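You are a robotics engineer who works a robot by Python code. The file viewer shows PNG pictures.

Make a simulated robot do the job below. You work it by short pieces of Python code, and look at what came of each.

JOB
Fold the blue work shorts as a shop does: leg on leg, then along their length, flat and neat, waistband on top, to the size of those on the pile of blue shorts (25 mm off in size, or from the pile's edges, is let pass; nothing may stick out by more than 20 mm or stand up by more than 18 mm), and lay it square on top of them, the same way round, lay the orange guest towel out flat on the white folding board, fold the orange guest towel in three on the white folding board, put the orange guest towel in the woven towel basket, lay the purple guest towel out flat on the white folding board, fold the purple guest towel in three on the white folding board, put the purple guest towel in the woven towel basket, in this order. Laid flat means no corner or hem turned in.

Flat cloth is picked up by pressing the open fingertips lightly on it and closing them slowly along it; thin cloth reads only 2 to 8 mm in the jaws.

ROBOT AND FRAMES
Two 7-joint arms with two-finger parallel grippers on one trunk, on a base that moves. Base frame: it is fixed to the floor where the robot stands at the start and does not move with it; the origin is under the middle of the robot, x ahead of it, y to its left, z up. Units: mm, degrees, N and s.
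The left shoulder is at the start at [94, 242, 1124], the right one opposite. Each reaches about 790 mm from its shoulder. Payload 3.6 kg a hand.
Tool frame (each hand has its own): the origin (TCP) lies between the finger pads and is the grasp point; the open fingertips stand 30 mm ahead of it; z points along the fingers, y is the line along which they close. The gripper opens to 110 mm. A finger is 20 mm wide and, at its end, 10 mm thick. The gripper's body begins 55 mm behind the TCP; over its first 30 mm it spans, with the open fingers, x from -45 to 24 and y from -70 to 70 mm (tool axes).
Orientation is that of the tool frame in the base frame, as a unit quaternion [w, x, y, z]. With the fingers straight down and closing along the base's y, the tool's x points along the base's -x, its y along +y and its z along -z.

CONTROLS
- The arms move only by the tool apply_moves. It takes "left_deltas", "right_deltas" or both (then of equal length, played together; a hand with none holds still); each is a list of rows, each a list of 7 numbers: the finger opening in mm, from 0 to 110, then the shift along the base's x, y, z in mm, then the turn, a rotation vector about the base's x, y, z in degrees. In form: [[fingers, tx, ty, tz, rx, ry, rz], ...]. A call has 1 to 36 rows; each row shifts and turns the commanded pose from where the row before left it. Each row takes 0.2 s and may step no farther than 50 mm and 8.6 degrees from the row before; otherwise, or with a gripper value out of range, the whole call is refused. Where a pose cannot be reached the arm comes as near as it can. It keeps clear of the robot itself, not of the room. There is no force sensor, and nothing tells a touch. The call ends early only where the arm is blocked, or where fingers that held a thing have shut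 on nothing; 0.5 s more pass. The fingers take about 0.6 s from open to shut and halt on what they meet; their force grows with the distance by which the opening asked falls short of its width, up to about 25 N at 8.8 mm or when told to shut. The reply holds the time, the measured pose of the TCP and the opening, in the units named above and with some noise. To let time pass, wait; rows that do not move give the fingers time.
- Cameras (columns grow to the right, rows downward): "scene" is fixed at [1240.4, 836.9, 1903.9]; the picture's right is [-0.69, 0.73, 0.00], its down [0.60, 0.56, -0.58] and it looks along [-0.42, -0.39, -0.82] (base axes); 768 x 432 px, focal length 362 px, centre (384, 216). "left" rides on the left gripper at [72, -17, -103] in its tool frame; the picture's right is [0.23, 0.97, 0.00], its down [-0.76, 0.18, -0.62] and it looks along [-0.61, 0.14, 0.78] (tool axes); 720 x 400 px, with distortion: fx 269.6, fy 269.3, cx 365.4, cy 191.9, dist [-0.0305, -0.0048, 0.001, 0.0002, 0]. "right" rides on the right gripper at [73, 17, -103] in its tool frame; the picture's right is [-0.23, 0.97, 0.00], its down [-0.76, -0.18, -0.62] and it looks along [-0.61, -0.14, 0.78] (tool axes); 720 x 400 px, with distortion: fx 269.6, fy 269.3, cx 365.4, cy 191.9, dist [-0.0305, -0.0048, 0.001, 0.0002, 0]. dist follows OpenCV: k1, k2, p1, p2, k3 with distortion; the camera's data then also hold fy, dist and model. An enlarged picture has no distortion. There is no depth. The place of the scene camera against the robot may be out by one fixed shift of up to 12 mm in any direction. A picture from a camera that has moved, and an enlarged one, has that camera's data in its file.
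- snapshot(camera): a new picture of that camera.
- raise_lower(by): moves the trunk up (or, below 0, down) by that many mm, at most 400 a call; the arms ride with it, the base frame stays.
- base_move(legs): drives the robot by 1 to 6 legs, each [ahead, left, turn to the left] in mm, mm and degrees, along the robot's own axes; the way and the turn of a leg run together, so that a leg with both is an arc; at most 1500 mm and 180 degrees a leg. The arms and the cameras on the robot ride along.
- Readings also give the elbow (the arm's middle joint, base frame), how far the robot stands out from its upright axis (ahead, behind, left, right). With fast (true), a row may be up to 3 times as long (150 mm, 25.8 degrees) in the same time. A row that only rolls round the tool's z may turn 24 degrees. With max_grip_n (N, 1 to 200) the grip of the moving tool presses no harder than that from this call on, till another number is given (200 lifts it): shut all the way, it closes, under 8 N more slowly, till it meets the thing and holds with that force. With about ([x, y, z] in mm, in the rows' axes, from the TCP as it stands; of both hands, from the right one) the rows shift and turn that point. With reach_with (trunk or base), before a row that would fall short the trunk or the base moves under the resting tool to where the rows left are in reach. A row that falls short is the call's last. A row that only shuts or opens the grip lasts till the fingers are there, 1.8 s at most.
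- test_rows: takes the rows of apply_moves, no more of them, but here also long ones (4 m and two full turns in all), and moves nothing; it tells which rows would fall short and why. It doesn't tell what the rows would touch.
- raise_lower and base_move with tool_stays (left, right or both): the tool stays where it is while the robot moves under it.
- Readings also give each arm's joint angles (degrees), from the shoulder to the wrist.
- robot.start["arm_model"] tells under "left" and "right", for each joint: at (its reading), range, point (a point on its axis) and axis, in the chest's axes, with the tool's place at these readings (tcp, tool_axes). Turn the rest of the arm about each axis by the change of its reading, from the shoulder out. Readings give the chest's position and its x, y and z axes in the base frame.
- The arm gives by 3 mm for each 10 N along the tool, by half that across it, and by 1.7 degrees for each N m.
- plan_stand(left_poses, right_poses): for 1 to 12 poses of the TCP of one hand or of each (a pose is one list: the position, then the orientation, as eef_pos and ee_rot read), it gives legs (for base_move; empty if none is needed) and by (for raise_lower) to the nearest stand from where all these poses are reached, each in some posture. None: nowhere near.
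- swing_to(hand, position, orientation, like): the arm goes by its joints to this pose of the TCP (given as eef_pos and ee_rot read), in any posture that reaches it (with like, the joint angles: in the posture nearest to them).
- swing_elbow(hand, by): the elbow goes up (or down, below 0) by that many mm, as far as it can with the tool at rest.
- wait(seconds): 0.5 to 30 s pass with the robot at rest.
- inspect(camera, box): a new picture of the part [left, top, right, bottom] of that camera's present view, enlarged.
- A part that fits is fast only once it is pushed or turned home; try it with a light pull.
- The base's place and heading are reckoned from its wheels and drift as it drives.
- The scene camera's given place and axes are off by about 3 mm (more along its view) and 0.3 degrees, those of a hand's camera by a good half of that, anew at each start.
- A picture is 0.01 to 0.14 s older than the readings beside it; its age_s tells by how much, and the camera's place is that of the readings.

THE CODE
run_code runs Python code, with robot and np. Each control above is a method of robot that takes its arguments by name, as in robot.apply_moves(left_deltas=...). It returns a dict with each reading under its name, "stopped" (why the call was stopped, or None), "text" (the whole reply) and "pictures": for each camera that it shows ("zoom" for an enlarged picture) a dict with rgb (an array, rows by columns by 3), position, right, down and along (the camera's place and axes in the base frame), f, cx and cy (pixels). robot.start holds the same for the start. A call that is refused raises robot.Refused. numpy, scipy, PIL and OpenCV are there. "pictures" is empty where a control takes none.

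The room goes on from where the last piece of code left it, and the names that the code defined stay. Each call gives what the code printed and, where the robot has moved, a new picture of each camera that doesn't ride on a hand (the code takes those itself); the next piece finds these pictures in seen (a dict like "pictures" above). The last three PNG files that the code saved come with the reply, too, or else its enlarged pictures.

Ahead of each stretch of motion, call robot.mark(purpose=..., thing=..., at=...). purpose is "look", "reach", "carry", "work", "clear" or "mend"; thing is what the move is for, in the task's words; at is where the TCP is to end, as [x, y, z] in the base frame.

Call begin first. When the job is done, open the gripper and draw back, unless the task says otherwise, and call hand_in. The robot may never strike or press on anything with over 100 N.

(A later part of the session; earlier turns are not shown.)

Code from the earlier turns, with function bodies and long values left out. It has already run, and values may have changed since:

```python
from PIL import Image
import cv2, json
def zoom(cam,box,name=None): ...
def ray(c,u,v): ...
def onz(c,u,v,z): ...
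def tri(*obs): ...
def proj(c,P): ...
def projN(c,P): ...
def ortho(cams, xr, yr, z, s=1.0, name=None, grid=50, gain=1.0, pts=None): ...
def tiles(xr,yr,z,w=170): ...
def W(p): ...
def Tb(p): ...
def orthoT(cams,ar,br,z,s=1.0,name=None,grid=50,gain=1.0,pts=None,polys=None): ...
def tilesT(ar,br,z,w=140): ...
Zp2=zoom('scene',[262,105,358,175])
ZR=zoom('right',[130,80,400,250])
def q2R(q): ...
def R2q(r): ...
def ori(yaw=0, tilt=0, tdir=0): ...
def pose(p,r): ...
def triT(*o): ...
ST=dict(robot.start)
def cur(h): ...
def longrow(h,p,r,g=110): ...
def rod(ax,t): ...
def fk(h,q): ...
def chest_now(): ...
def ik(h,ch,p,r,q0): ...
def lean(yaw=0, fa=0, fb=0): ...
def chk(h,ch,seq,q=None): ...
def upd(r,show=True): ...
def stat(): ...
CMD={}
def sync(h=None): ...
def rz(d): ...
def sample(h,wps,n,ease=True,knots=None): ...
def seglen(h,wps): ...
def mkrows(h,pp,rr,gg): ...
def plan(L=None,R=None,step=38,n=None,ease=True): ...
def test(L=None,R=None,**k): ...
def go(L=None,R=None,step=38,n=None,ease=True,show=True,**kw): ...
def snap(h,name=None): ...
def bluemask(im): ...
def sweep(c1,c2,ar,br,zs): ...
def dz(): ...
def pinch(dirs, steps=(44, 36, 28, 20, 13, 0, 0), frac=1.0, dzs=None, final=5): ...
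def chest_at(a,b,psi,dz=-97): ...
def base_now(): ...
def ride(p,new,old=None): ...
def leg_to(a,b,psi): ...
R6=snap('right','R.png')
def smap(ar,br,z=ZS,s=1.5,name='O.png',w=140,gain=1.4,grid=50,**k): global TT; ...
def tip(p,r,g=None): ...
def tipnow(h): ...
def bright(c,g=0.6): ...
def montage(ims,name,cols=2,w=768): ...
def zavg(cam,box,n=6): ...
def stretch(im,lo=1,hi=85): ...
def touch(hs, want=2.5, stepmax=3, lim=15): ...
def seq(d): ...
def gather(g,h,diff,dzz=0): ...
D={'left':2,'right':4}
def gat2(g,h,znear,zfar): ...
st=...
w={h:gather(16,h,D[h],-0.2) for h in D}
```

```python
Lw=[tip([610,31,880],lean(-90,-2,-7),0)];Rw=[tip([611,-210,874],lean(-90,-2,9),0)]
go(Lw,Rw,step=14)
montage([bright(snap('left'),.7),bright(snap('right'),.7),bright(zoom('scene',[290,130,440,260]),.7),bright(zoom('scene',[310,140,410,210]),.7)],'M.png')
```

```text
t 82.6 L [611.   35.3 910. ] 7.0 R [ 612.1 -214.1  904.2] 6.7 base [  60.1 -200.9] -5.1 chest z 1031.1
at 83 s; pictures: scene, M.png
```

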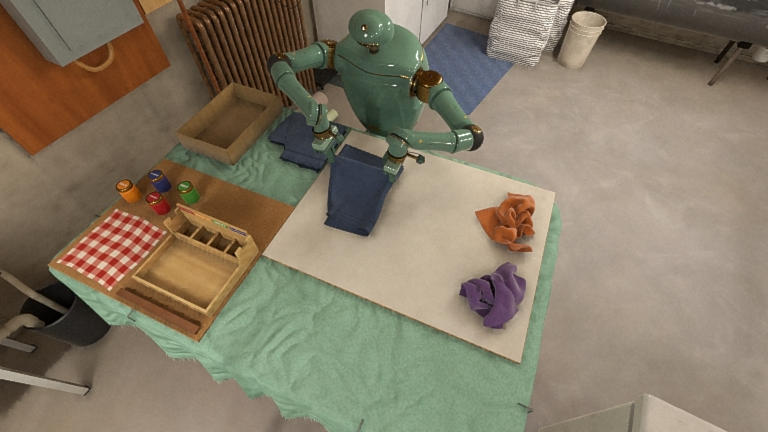

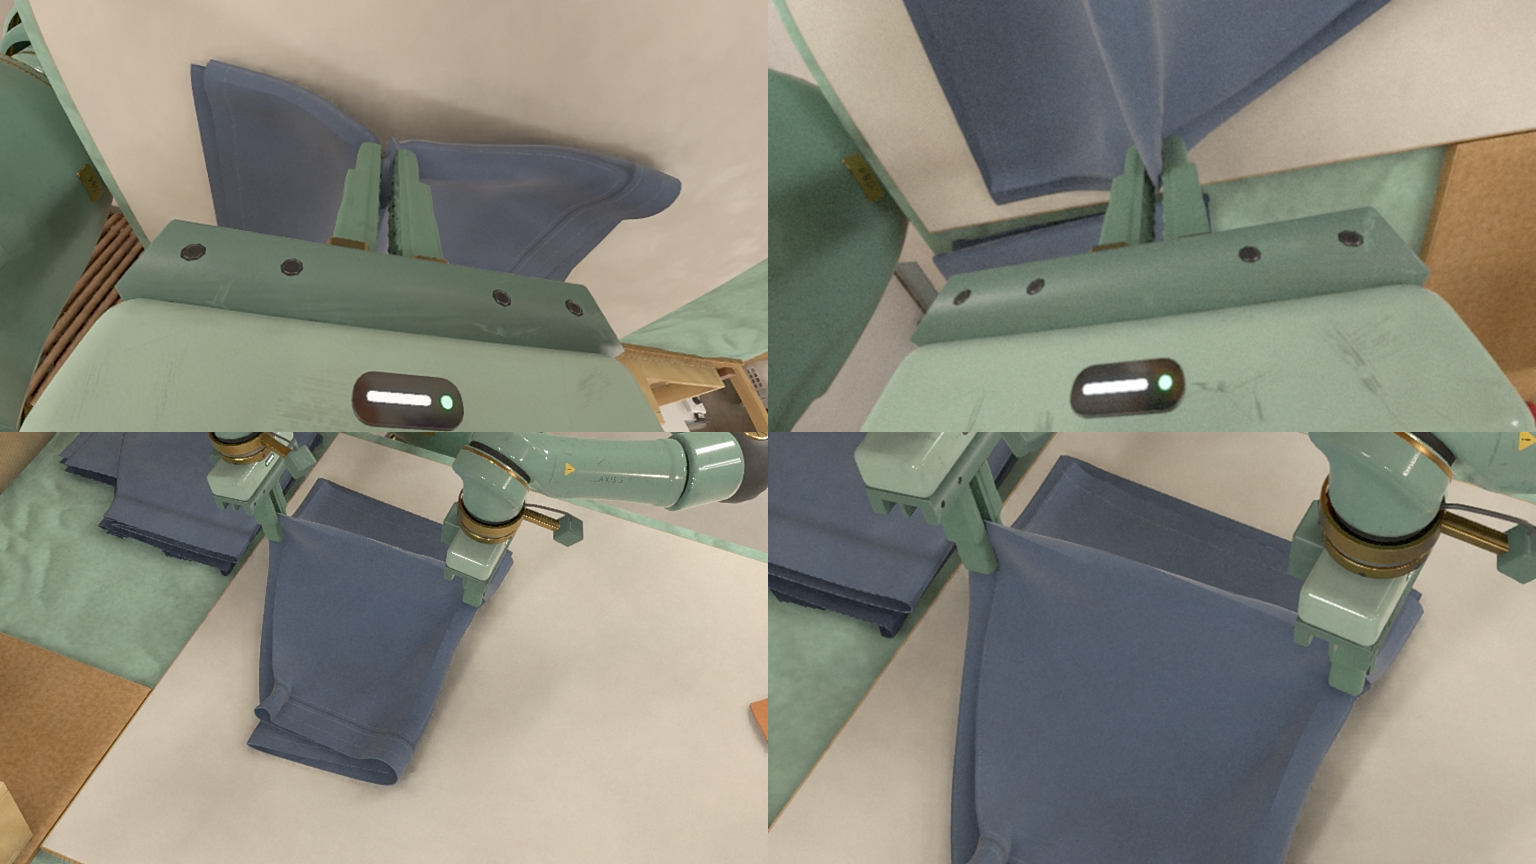

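```python
def asif(wps,new):
    now=base_now();out=[]
    for w in wps: out.append((ride(w[0],now,new),rz(now[2]-new[2])*w[1],w[2]))
    return out
def drape(a,z,fa,bc=-416,yaw=2,g=0):
    d=rz(yaw).apply([0,120.5,0])
    return tip(np.array([a,bc-6,z+6])+d+[0,6,0],rz(yaw)*lean(-90,fa,-5),g),tip(np.array([a,bc,z])-d,rz(yaw)*lean(-90,fa,6),g)
lift=[tip([620,31,1050],lean(-90,12,-7),0)],[tip([621,-210,1044],lean(-90,12,9),0)]
for new in [(-10,-416,0),(-50,-416,0),(-90,-416,0)]:
    ds=[drape(660,1085,25),drape(520,940,30),drape(395,828,42)]
    print(new,end=' ');test(lift[0]+asif([d[0] for d in ds],new),lift[1]+asif([d[1] for d in ds],new))
ZR2=zoom('right',[300,150,560,260])
for z in (805,810,815,820):
    print(z,'far-left top corner from R6',Tb(onz(R6,315,199,z)).round(0),'near-right',Tb(onz(R6,43,27,z)).round(0),'| R0',Tb(onz(ZR,168/2,516/2,z)).round(0),'| scene',Tb(onz(Zp2,578/2,88/2,z-7)).round(0))
```

```text
(-10, -416, 0) 27 rows: left hand would fall short: row 23, 24, 25, 26, 27 (row 23: joint 4 at its end (1 is at the shoulder); short by 16.0 mm and 1.0 degrees; the last pose is in reach with the trunk moved by 150.0 mm; with reach_with the robot looks for a place from which the rows are in reach)
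right hand would fall short: row 23, 24, 25, 26, 27 (row 23: joint 4 at its end (1 is at the shoulder); short by 13.0 mm and 1.0 degrees; the last pose is in reach with the trunk moved by 150.0 mm; with reach_with the robot looks for a place from which the rows are in reach)
(-50, -416, 0) 28 rows: left hand would fall short: row 26, 27, 28 (row 26: joint 4 at its end (1 is at the shoulder); short by 23.0 mm and 2.0 degrees; the last pose is in reach with the trunk moved by 100.0 mm; with reach_with the robot looks for a place from which the rows are in reach)
right hand would fall short: row 26, 27, 28 (row 26: joint 4 at its end (1 is at the shoulder); short by 20.0 mm and 1.0 degrees; the last pose is in reach with the trunk moved by 100.0 mm; with reach_with the robot looks for a place from which the rows are in reach)
(-90, -416, 0) 29 rows: left hand would fall short: row 29 (row 29: joint 4 at its end (1 is at the shoulder); short by 18.0 mm and 1.0 degrees; the last pose is in reach with the trunk moved by 50.0 mm; with reach_with the robot looks for a place from which the rows are in reach)
right hand would fall short: row 29 (row 29: joint 4 at its end (1 is at the shoulder); short by 14.0 mm and 1.0 degrees; the last pose is in reach with the trunk moved by 50.0 mm; with reach_with the robot looks for a place from which the rows are in reach)
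805 far-left top corner from R6 [ 625. -276.  805.] near-right [ 364. -563.  805.] | R0 [ 367. -563.  805.] | scene [ 362. -561.  798.]
810 far-left top corner from R6 [ 621. -274.  810.] near-right [ 365. -556.  810.] | R0 [ 367. -557.  810.] | scene [ 367. -557.  803.]
815 far-left top corner from R6 [ 617. -272.  815.] near-right [ 365. -549.  815.] | R0 [ 366. -550.  815.] | scene [ 372. -553.  808.]
820 far-left top corner from R6 [ 613. -270.  820.] near-right [ 365. -543.  820.] | R0 [ 366. -543.  820.] | scene [ 377. -548.  813.]
at 83 s; pictures: scene, 278_zoom.png
```

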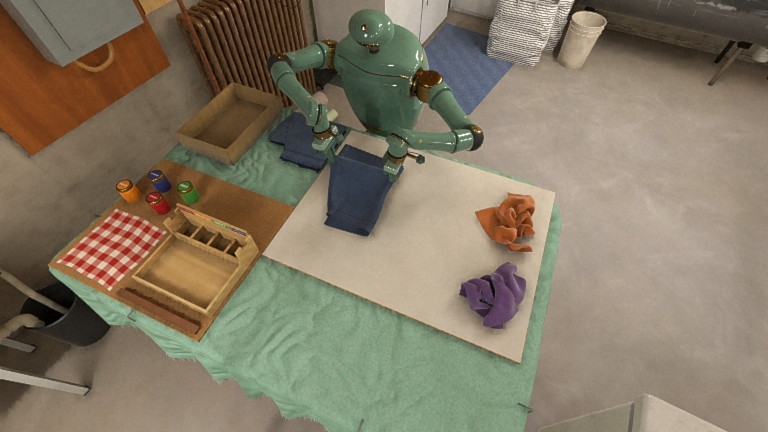

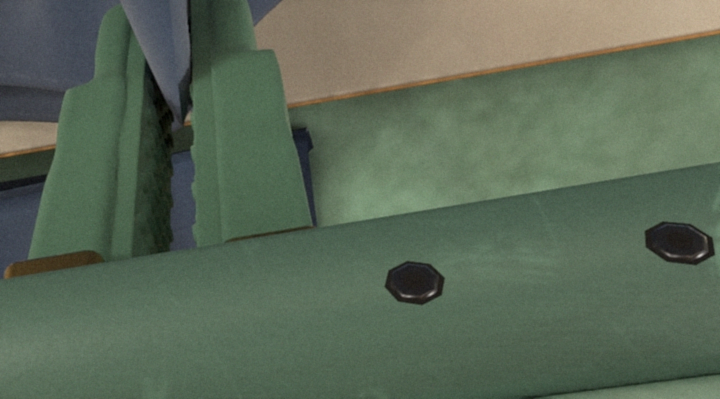

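```python
robot.mark(purpose='carry',thing='blue work shorts',at=[float(v) for v in W([378,-536,850])])
r=upd(robot.raise_lower(by=215));sync();print(ST['chest position'],ST['chest axes'])
montage([bright(snap('left'),.7),bright(snap('right'),.7),bright(zoom('scene',[270,90,450,230]),.7),bright(zoom('scene',[320,130,410,210]),.7)],'M.png')
```

```text
t 85.9 L [ 611.4   34.8 1123.7] 7.0 R [ 611.9 -214.4 1118.5] 6.7 base [  60.1 -200.9] -5.1 chest z 1246.9
[158.9, -157.9, 1246.9] [[0.9647, 0.2437, -0.0998], [-0.2449, 0.9695, -0.0002], [0.0967, 0.0247, 0.995]]
at 88 s; pictures: scene, M.png
```

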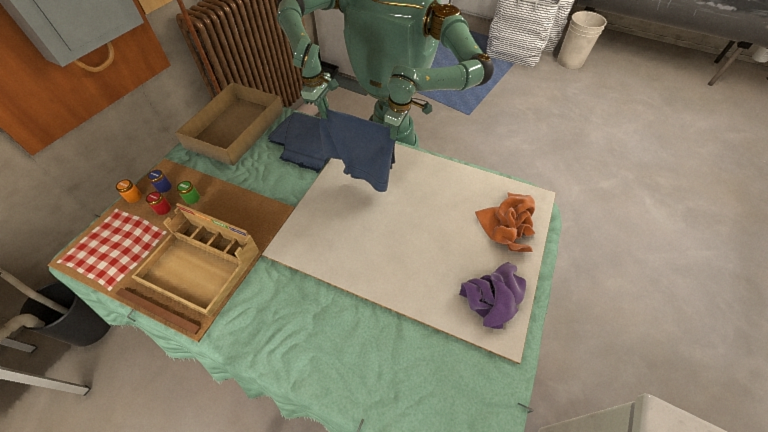

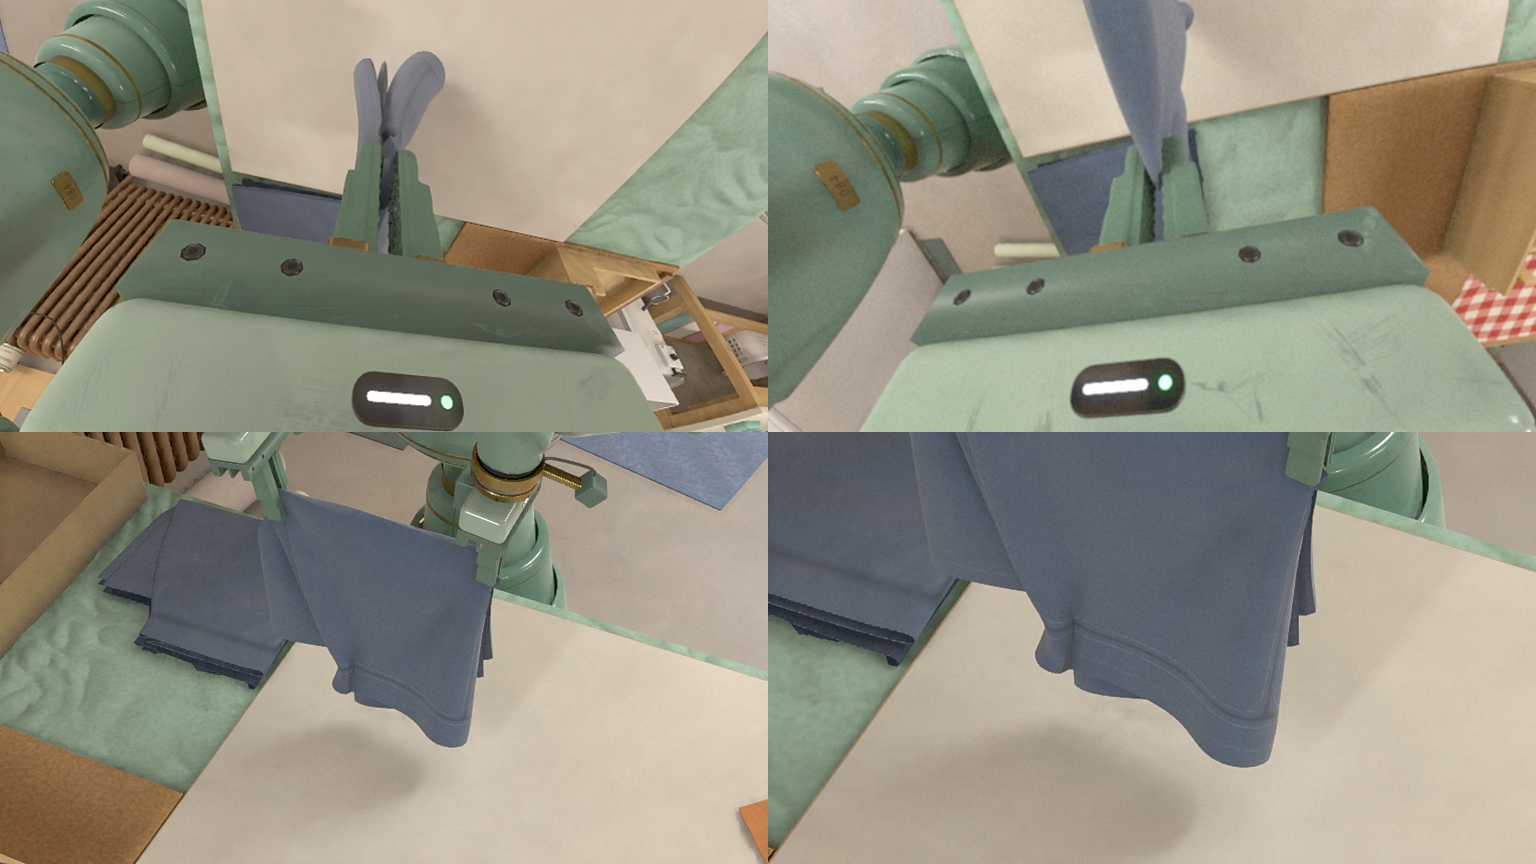

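```python
def planeview(cams,o,eu,ev,ur,vr,s=1.5,name='V.png',gain=1.4,grid=50):
    # plane point = o + u*eu + v*ev (table axes); picture: u grows to the left, v upward
    eu=np.array(eu,float);ev=np.array(ev,float);n=np.cross(ev,eu);M=np.stack([ev,eu,n],1);c2=[]
    for c in cams:
        d=dict(c);d['position']=(Tb(c['position'])-np.array(o))@M
        for k in('right','down','along'): d[k]=Tb(c[k])@M
        c2.append(d)
    return ortho(c2,vr,ur,0,s,name,grid,gain)
Zh=zoom('scene',[305,100,410,200])
planeview([Zh],[628,0,0],[0,1,0],[0,0,1],(-300,120),(780,1160),s=2,gain=1.6);
print(tipnow('left'),tipnow('right'))
```

```text
[ 610.4   31.1 1093.9] [ 610.9 -209.8 1088.9]
at 88 s; pictures: V.png
```

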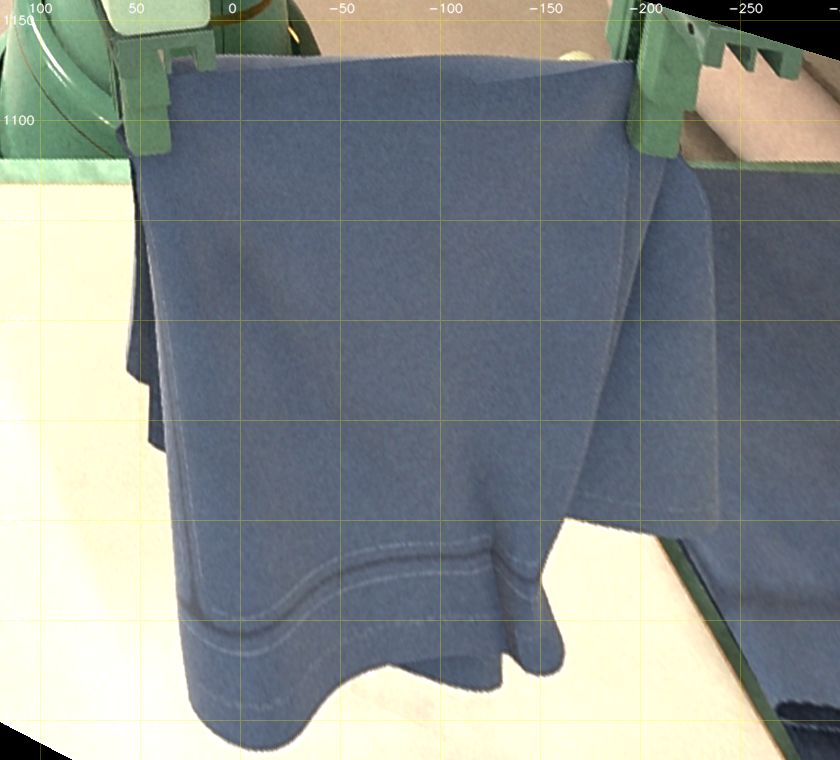

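```python
ZL=zavg('left',[280,30,480,190],3);ZS2=zavg('scene',[352,130,412,195],3);ZR3=zavg('right',[280,90,460,200],3);ZS3=zavg('scene',[310,100,370,180],3)
Image.fromarray(np.vstack([np.hstack([cv2.resize(bright(ZL,.6),(768,432)),bright(ZS2,.5)]),np.hstack([cv2.resize(bright(ZR3,.6),(768,432)),bright(ZS3,.5)])])).save('M.png')
print(ZL['rgb'].shape,ZR3['rgb'].shape)
```

```text
(399, 720, 3) (399, 720, 3)
at 88 s; pictures: M.png
```

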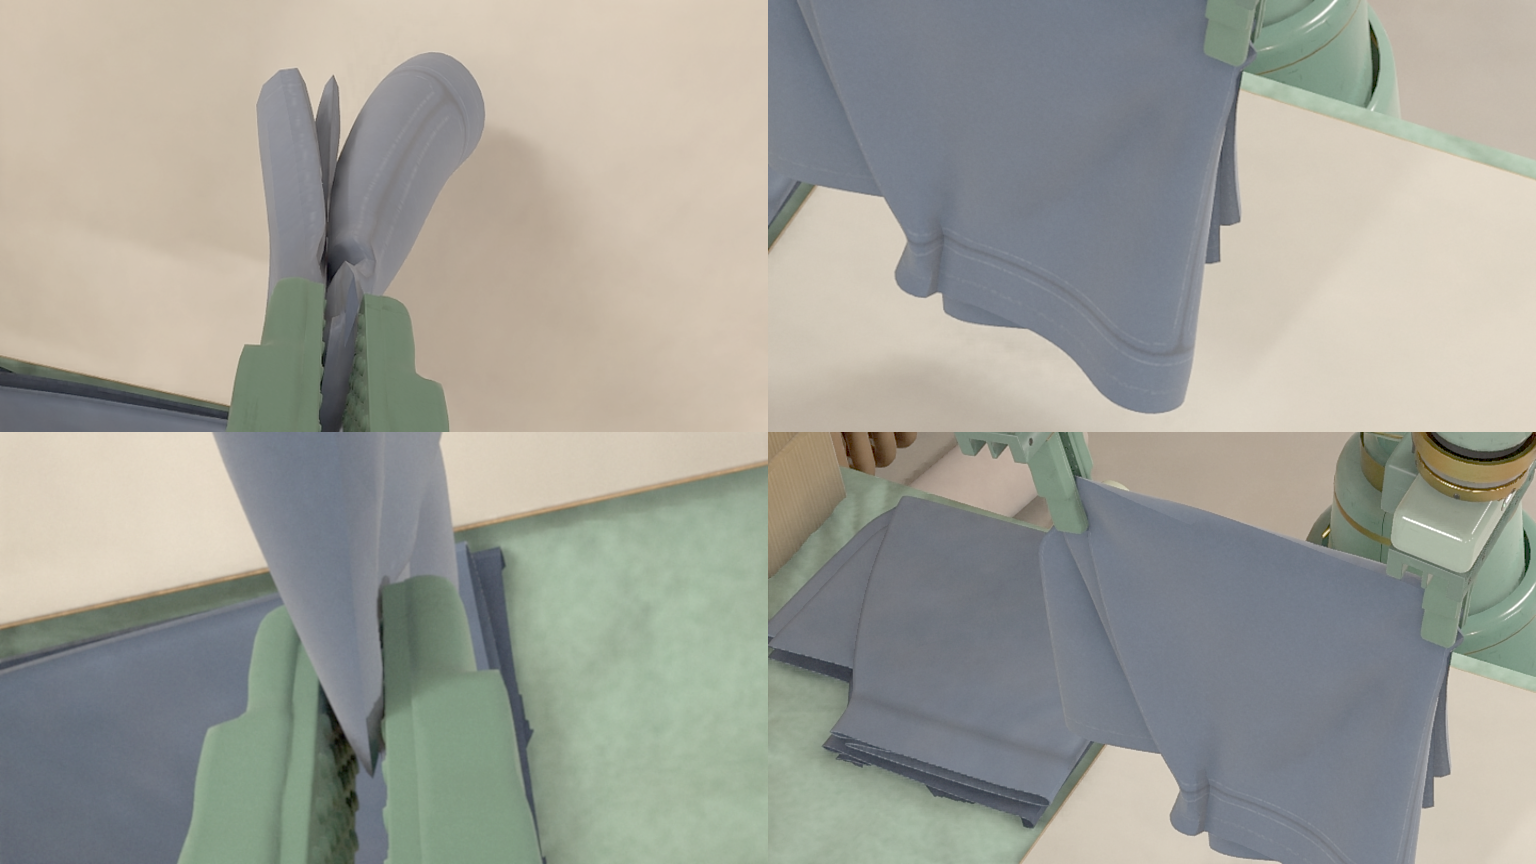

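```python
def shifted(c,d):
    c=dict(c);c['position']=np.array(c['position'])+W(d);return c
oLs=[0,-13,14];k=720/768
print('lower inner hem',triT((shifted(ZS2,oLs),450,263),(ZL,333*k,76*k)))
print('top inner hem',triT((shifted(ZS2,oLs),468,223),(ZL,295*k,70*k)))
print('waist loop',triT((shifted(ZS2,oLs),415,402),(ZL,435*k,53*k)))
def ona(c,u,v,a):
    o,d=ray(c,u,v);o=Tb(o);d=Tb(d);return o+d*(a-o[0])/d[0]
for a in (600,610,620):
    print(a,'lower hem outer',ona(shifted(ZS3,[0,0,10]),1072-768,733-432,a),'notch',ona(shifted(ZS3,[0,0,10]),1041-768,548-432,a),'ridge',ona(shifted(ZS3,[0,0,10]),1082-768,479-432,a),'low waist',ona(shifted(ZS2,[0,0,10]),948-768,317,a))
```

```text
lower inner hem (array([596.9,  18.9, 915. ]), [1.2, 1.2])
top inner hem (array([582.5,  23.8, 935.1]), [0.6, 0.6])
waist loop (array([643. ,  17.4, 843.2]), [1.8, 1.8])
600 lower hem outer [ 600.  -255.6  867.4] notch [ 600.  -252.7 1042.3] ridge [ 600.  -211.3 1111.9] low waist [ 600.  -145.2  785.6]
610 lower hem outer [ 610.  -248.1  879.7] notch [ 610.  -245.3 1052.6] ridge [ 610.  -204.3 1121.4] low waist [ 610.  -139.1  799. ]
620 lower hem outer [ 620.  -240.7  892.1] notch [ 620.  -237.9 1062.9] ridge [ 620.  -197.4 1130.9] low waist [ 620.  -132.9  812.3]
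at 88 s; pictures: none, as the robot has not moved
```

```python
robot.mark(purpose='mend',thing='blue work shorts',at=[float(v) for v in W([611,-192,1043])])
def tilted(phi,Lp,deep=0,inn=0,gR=0,fa=-2,span=241):
    d=np.array([0,-np.cos(np.radians(phi)),-np.sin(np.radians(phi))]);n=np.array([0,np.sin(np.radians(phi)),-np.cos(np.radians(phi))])
    Lp=np.array(Lp,float)
    return tip(Lp,lean(-90,fa,-7+phi),0),tip(Lp+[0.5,0,-5]+d*(span-inn)+n*deep,lean(-90,fa,9+phi),gR)
w=[tilted(21,[610,22,1145]),tilted(42,[610,10,1190])]
Lw=[x[0] for x in w];Rw=[x[1] for x in w]
if test(Lw,Rw,step=20):
    go(Lw,Rw,step=20)
    Zh=zoom('scene',[305,80,425,200])
    planeview([shifted(Zh,[0,0,10])],[615,0,0],[0,1,0],[0,0,1],(-300,150),(780,1260),s=1.7,gain=1.7)
    montage([bright(snap('left'),.7),bright(snap('right'),.7)],'M.png')
```

```text
13 rows: every row is in reach
t 91.3 L [ 610.7   -6.5 1215.5] 7.0 R [ 611.5 -192.5 1043.5] 6.7 base [  60.1 -200.9] -5.1 chest z 1244.8
at 93 s; pictures: scene, V.png, M.png
```

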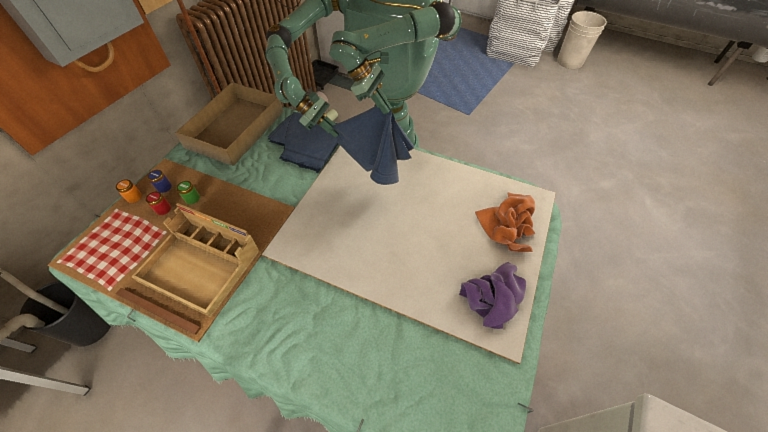

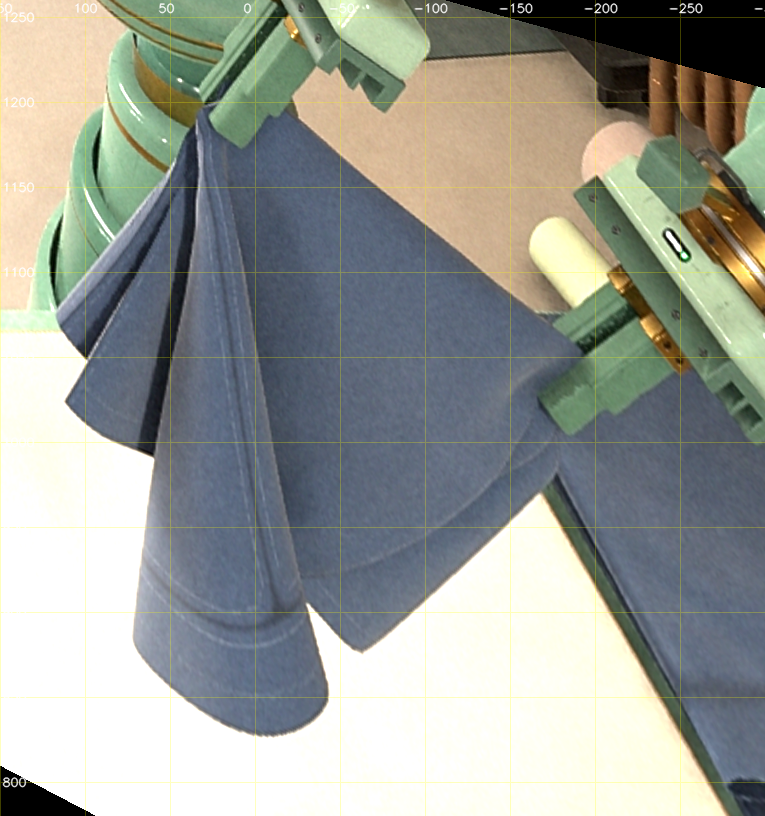

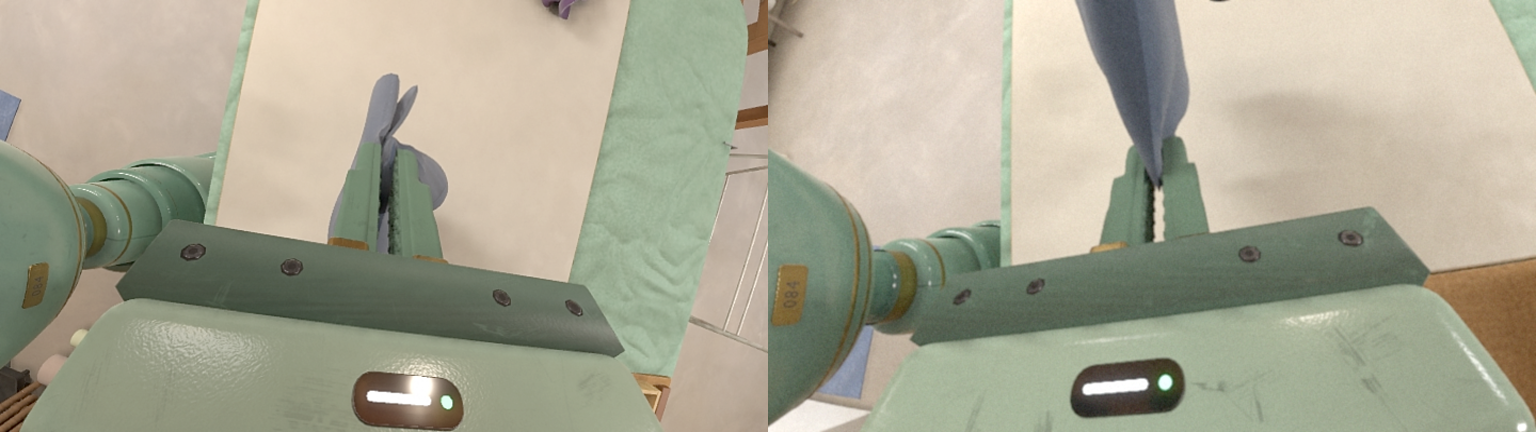

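```python
Lp=[610,10,1190]
w=[tilted(42,Lp,0,0,20),tilted(46,Lp,4,0,40),tilted(50,Lp,10,2,50)]
seq({'left':[x[0] for x in w],'right':[x[1] for x in w]})
def look2():
    global Zh,Lc,Rc
    Zh=zoom('scene',[305,80,425,200])
    planeview([shifted(Zh,[0,0,10])],[615,0,0],[0,1,0],[0,0,1],(-300,150),(780,1260),s=1.7,gain=1.7)
    Lc=snap('left');Rc=snap('right')
    montage([bright(Lc,.7),bright(Rc,.7)],'M.png')
look2()
```

```text
t 93.9 L [ 610.7   -9.8 1212.5] 7.0 R [ 611.5 -161.2 1011.7] 49.8 base [  60.1 -200.9] -5.1 chest z 1244.8
at 96 s; pictures: scene, V.png, M.png
```

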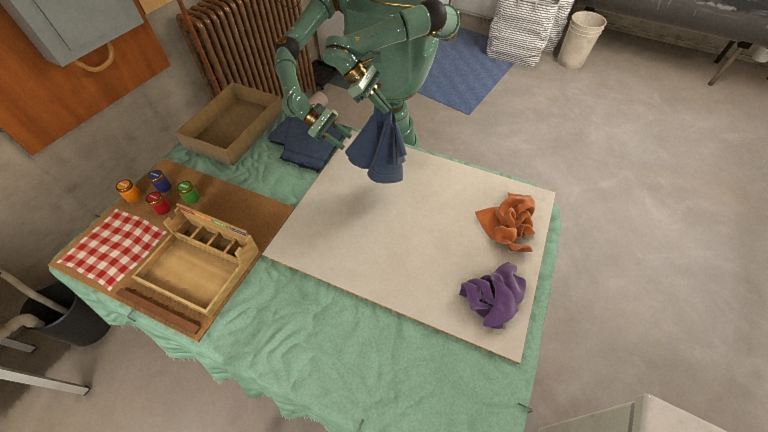

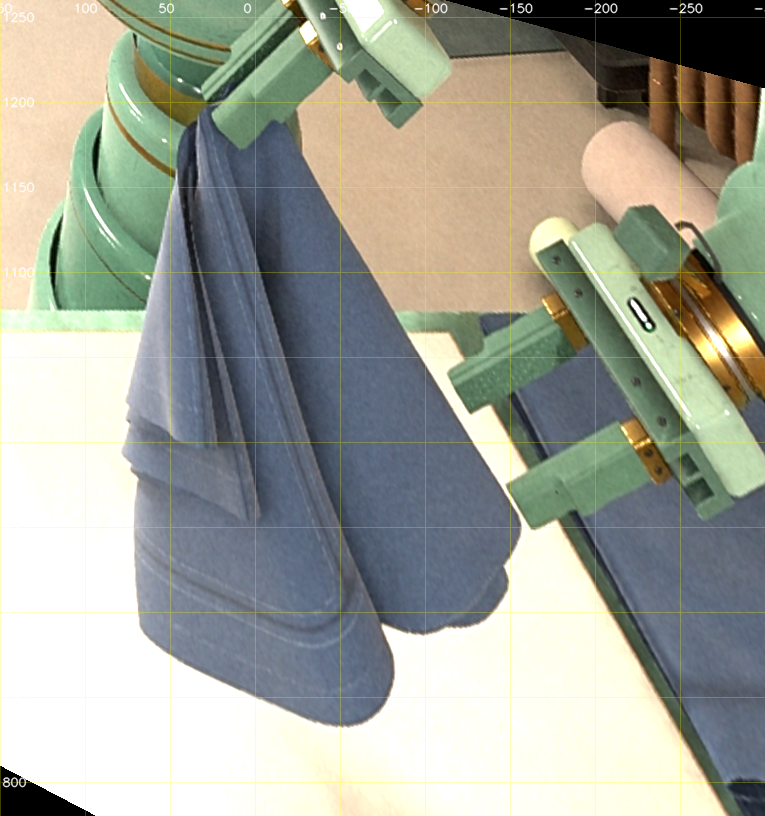

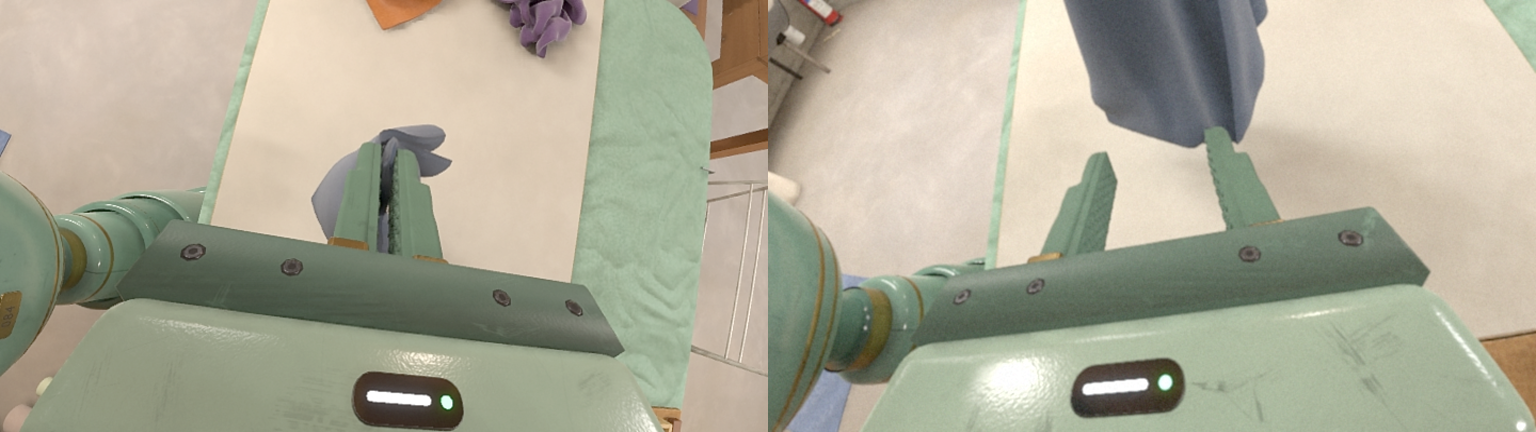

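```python
ZR=zavg('right',[270,0,500,160],4);ZS=zavg('scene',[335,130,395,185],4);ZL=zavg('left',[270,100,450,240],3);ZS4=zavg('scene',[340,100,430,190],2)
Image.fromarray(np.vstack([np.hstack([cv2.resize(stretch(ZR['rgb'],0.5,40),(768,432)),stretch(ZS['rgb'],0.5,55)]),np.hstack([cv2.resize(bright(ZL,.7),(768,432)),bright(ZS4,.55)])])).save('M.png')
```

```text
at 100 s; pictures: M.png
```

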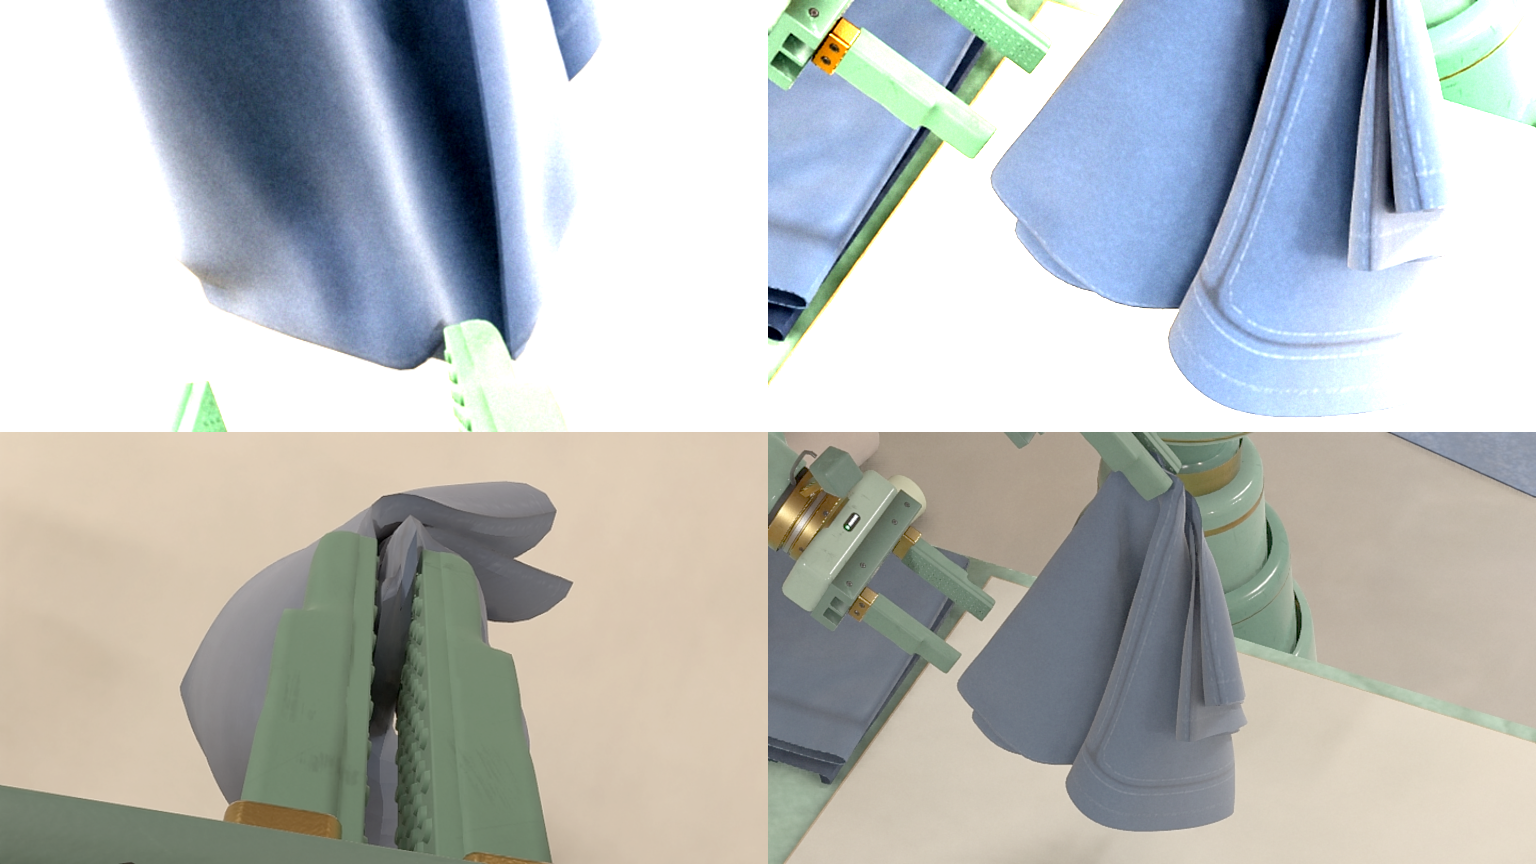

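```python
oRs=[0,0,10]
def tipcorners(h,g):
    p,r=cur(h);M=r.as_matrix();return [Tb(p+M@np.array([x,y,30])) for y in(-g/2-5,g/2+5) for x in(-10,10)]
print(np.array(tipcorners('right',50)))
for P in tipcorners('right',50): print('scene px',np.round(proj(shifted(ZS,oRs),W(P))),'R px',np.round(np.array(proj(ZR,W(P)))*768/720))
print('ridge end',triT((shifted(ZS,oRs),224,182),(ZR,512*k,358*k)))
for (u,v) in [(497,200),(470,0)]:
    print([triT((shifted(ZS,oRs),us,vs),(ZR,u*k,v*k)) for us,vs in[(240,138),(265,100),(300,50),(335,0)]])
print('notch',[ (a,ona(ZR,400*k,368*k,a).round()) for a in(615,620,625)])
print(Tb(ZR['position']))
```

```text
[[ 580.4 -141.5  988.3]
 [ 580.4 -131.3 1005.5]
 [ 640.4 -139.6  987.2]
 [ 640.4 -129.3 1004.3]]
scene px [270.  62.] R px [217. 454.]
scene px [287.  41.] R px [186. 379.]
scene px [215. 148.] R px [475. 403.]
scene px [232. 127.] R px [465. 319.]
ridge end (array([ 651.8, -128.2,  981.8]), [1.5, 1.5])
[(array([ 651.9, -115.2, 1016.3]), [3.3, 3.3]), (array([ 644. , -114.4, 1024.8]), [6.2, 6.2]), (array([ 633.7, -112.8, 1036.1]), [19.0, 19.0]), (array([ 623.8, -111.1, 1047.6]), [31.7, 31.7])]
[(array([ 658.5, -101.8, 1038.2]), [13.8, 13.8]), (array([ 650.5, -100.7, 1044.7]), [4.1, 4.1]), (array([ 640.1,  -98.4, 1053.3]), [9.0, 9.0]), (array([ 630. ,  -95.9, 1062.2]), [22.0, 22.0])]
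notch [(615, array([615.,  -2., 782.])), (620, array([620., -64., 883.])), (625, array([ 625., -125.,  983.]))]
[ 632.1 -212.2 1126.6]
at 100 s; pictures: none, as the robot has not moved
```

```python
og=rz(14)*lean(-90,0,64);nn=Tb(og.as_matrix()[:,2]);P=np.array([649,-123,992.])
Rw=[tip([622,-152,1004],rz(4)*lean(-90,-1,61),46),tip(P-nn*24,og,42),tip(P,og,42),tip(P+nn*46,og,40)]
if test(None,Rw,step=15):
    go(None,Rw,step=15);robot.wait(seconds=0.5)
    ZR=zavg('right',[250,0,520,220],2);ZS=zavg('scene',[335,130,395,185],2)
    Image.fromarray(np.hstack([cv2.resize(bright(ZR,.6),(768,432)),bright(ZS,.55)])).save('M.png')
```

```text
10 rows: right hand would fall short: row 4, 5, 6, 9 (row 4: the arm is stretched; short by 6.0 mm and 1.0 degrees; the last pose is in reach with the trunk moved by -100.0 mm; with reach_with the robot looks for a place from which the rows are in reach)
at 100 s; pictures: scene
```

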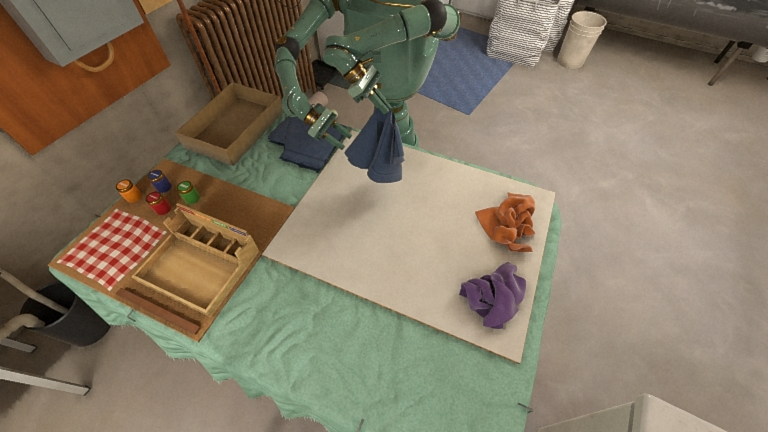

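```python
og=rz(3)*lean(-90,0,64);nn=Tb(og.as_matrix()[:,2]);P=np.array([647,-123,992.])
Rw=[tip([622,-152,1004],rz(1)*lean(-90,-1,61),46),tip(P-nn*24,og,44),tip(P,og,44),tip(P+nn*46+[-4,0,0],og,42)]
if test(None,Rw,step=15):
    go(None,Rw,step=15)
    ZR=zavg('right',[250,0,520,220],2);ZS=zavg('scene',[335,130,395,185],2)
    Image.fromarray(np.hstack([cv2.resize(bright(ZR,.6),(768,432)),bright(ZS,.55)])).save('M.png')
```

```text
8 rows: right hand would fall short: row 8 (row 8: the arm is stretched; short by 10.0 mm and 0.0 degrees; the last pose is in reach with the trunk moved by -100.0 mm; with reach_with the robot looks for a place from which the rows are in reach)
at 100 s; pictures: scene
```

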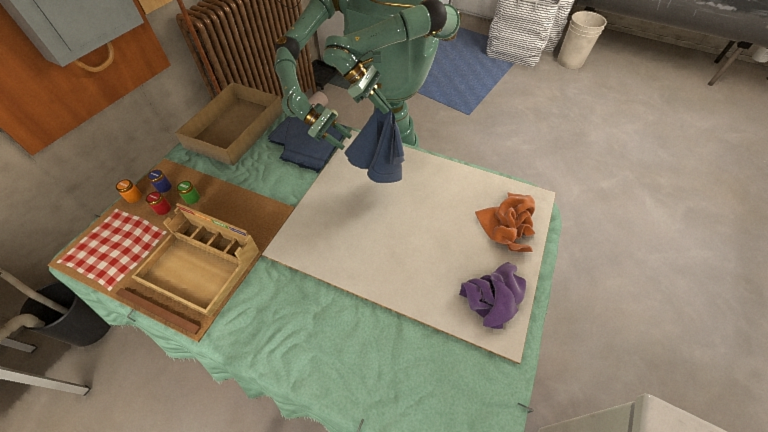

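```python
og=rz(10)*lean(-90,0,64);nn=Tb(og.as_matrix()[:,2]);P=np.array([647-45,-123,992.])
pl=CMD['left'][0].copy()
Lw=[(pl+[-8,0,0],None,0),(pl+[-45,0,0],None,0)]
Rw=[tip([610,-155,1006],rz(3)*lean(-90,-1,61),46),tip(P-nn*30,og,44)]
Rw2=[tip(P+nn*46+[-2,0,0],og,42)]
if test(Lw+[Lw[-1]],Rw+Rw2,step=12):
    go(Lw,Rw,n=8);go(None,Rw2,step=15)
    ZR=zavg('right',[250,0,520,220],2);ZS=zavg('scene',[338,125,398,180],2)
    Image.fromarray(np.hstack([cv2.resize(bright(ZR,.6),(768,432)),bright(ZS,.55)])).save('M.png')
```

```text
12 rows: every row is in reach
t 101.7 L [ 565.6   -9.2 1212.8] 7.0 R [ 610.9 -175.9 1019. ] 44.0 base [  60.1 -200.9] -5.1 chest z 1244.8
t 103.7 L [ 565.9   -9.3 1212.8] 7.0 R [ 596.6 -108.3  985.7] 40.9 base [  60.1 -200.9] -5.1 chest z 1244.8
at 106 s; pictures: scene, M.png
```

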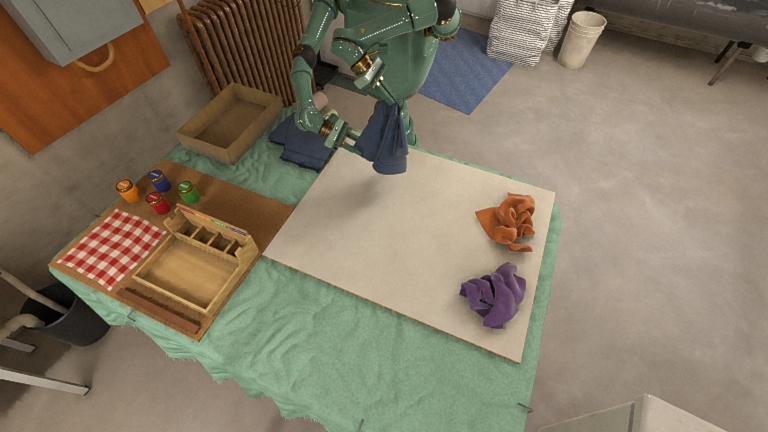

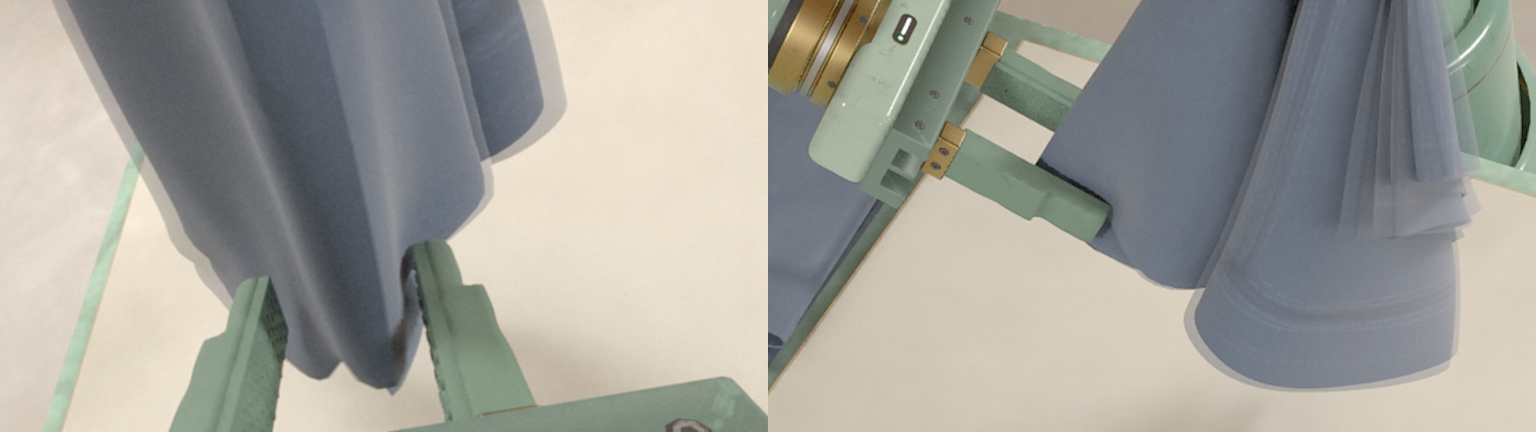

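```python
p,r,_=CMD['right']
seq({'right':[(p+nn*(i*0.6),None,g) for i,g in enumerate((35,28,21,14,0,0))]})
ZR=zoom('right',[250,0,520,220]);ZS=zoom('scene',[338,125,398,180])
Image.fromarray(np.hstack([cv2.resize(bright(ZR,.6),(768,432)),bright(ZS,.55)])).save('M.png');print(tipnow('left'),tipnow('right'),np.linalg.norm(tipnow('left')-tipnow('right')))
```

```text
t 111.1 L [ 565.9   -9.3 1212.6] 7.0 R [ 597.  -106.3  984.7] 8.1 base [  60.1 -200.9] -5.1 chest z 1244.8
[ 564.8   11.1 1190.6] [592.3 -79.8 971.5] 238.80144986158248
at 112 s; pictures: scene, M.png
```

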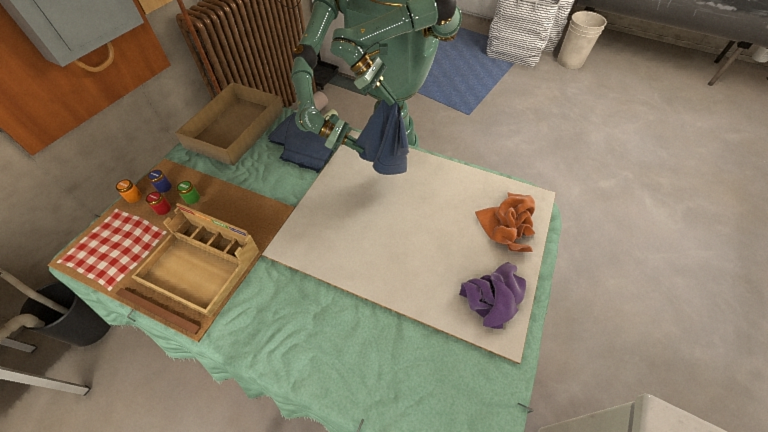

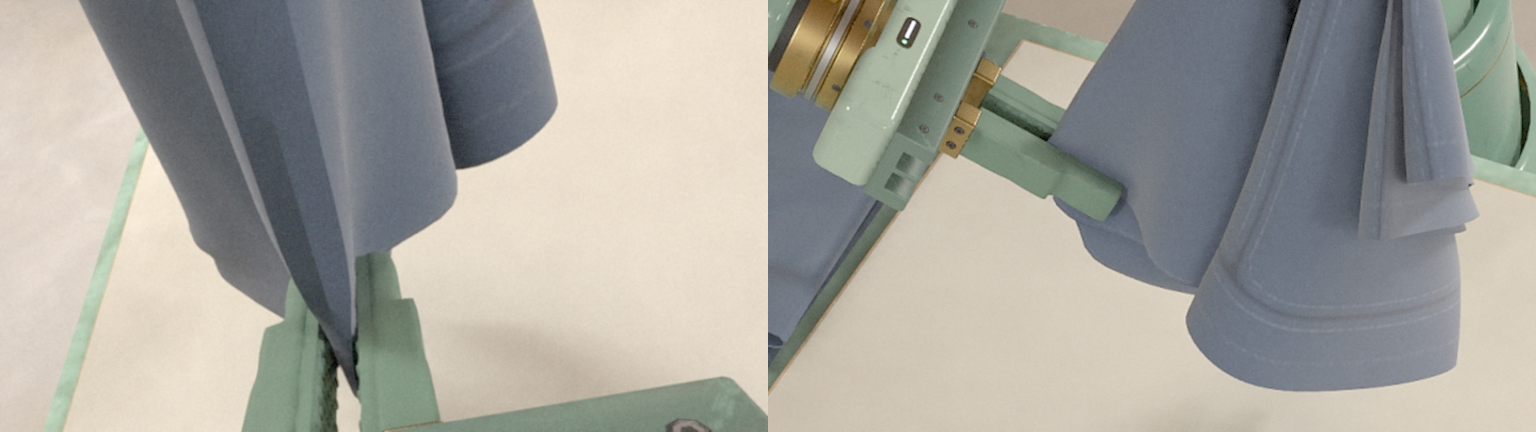

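```python
robot.mark(purpose='carry',thing='blue work shorts',at=[float(v) for v in W([378,-536,850])])
def tl(phi,Lp,yaw,fl,fr,span=240):
    d=rz(yaw).apply([0,-np.cos(np.radians(phi)),-np.sin(np.radians(phi))]);Lp=np.array(Lp,float)
    return tip(Lp,lean(-90,-2,fl),0),tip(Lp+d*span,rz(yaw*0.6)*lean(-90,0,fr),0)
w=[tl(46,[570,8,1170],8,26,44),tl(25,[578,4,1142],3,9,23),tl(3.6,[585,0,1115],0,-7,2)]
Lw=[x[0] for x in w];Rw=[x[1] for x in w]
if test(Lw,Rw,step=22):
    go(Lw,Rw,step=22);robot.wait(seconds=1)
    Zh=zoom('scene',[295,85,410,195])
    planeview([shifted(Zh,[0,0,10])],[595,0,0],[0,1,0],[0,0,1],(-330,120),(780,1200),s=1.8,gain=1.7)
    montage([bright(zoom('left',[250,20,500,220]),.7),bright(snap('right'),.7)],'M.png');print(tipnow('left'),tipnow('right'))
```

```text
17 rows: every row is in reach
t 115.9 L [ 585.6    3.9 1146.9] 7.0 R [ 584.4 -238.8 1130.9] 8.1 base [  60.1 -200.9] -5.1 chest z 1246.4
[ 584.7    0.1 1117.2] [ 584.3 -237.7 1100.9]
at 118 s; pictures: scene, V.png, M.png
```

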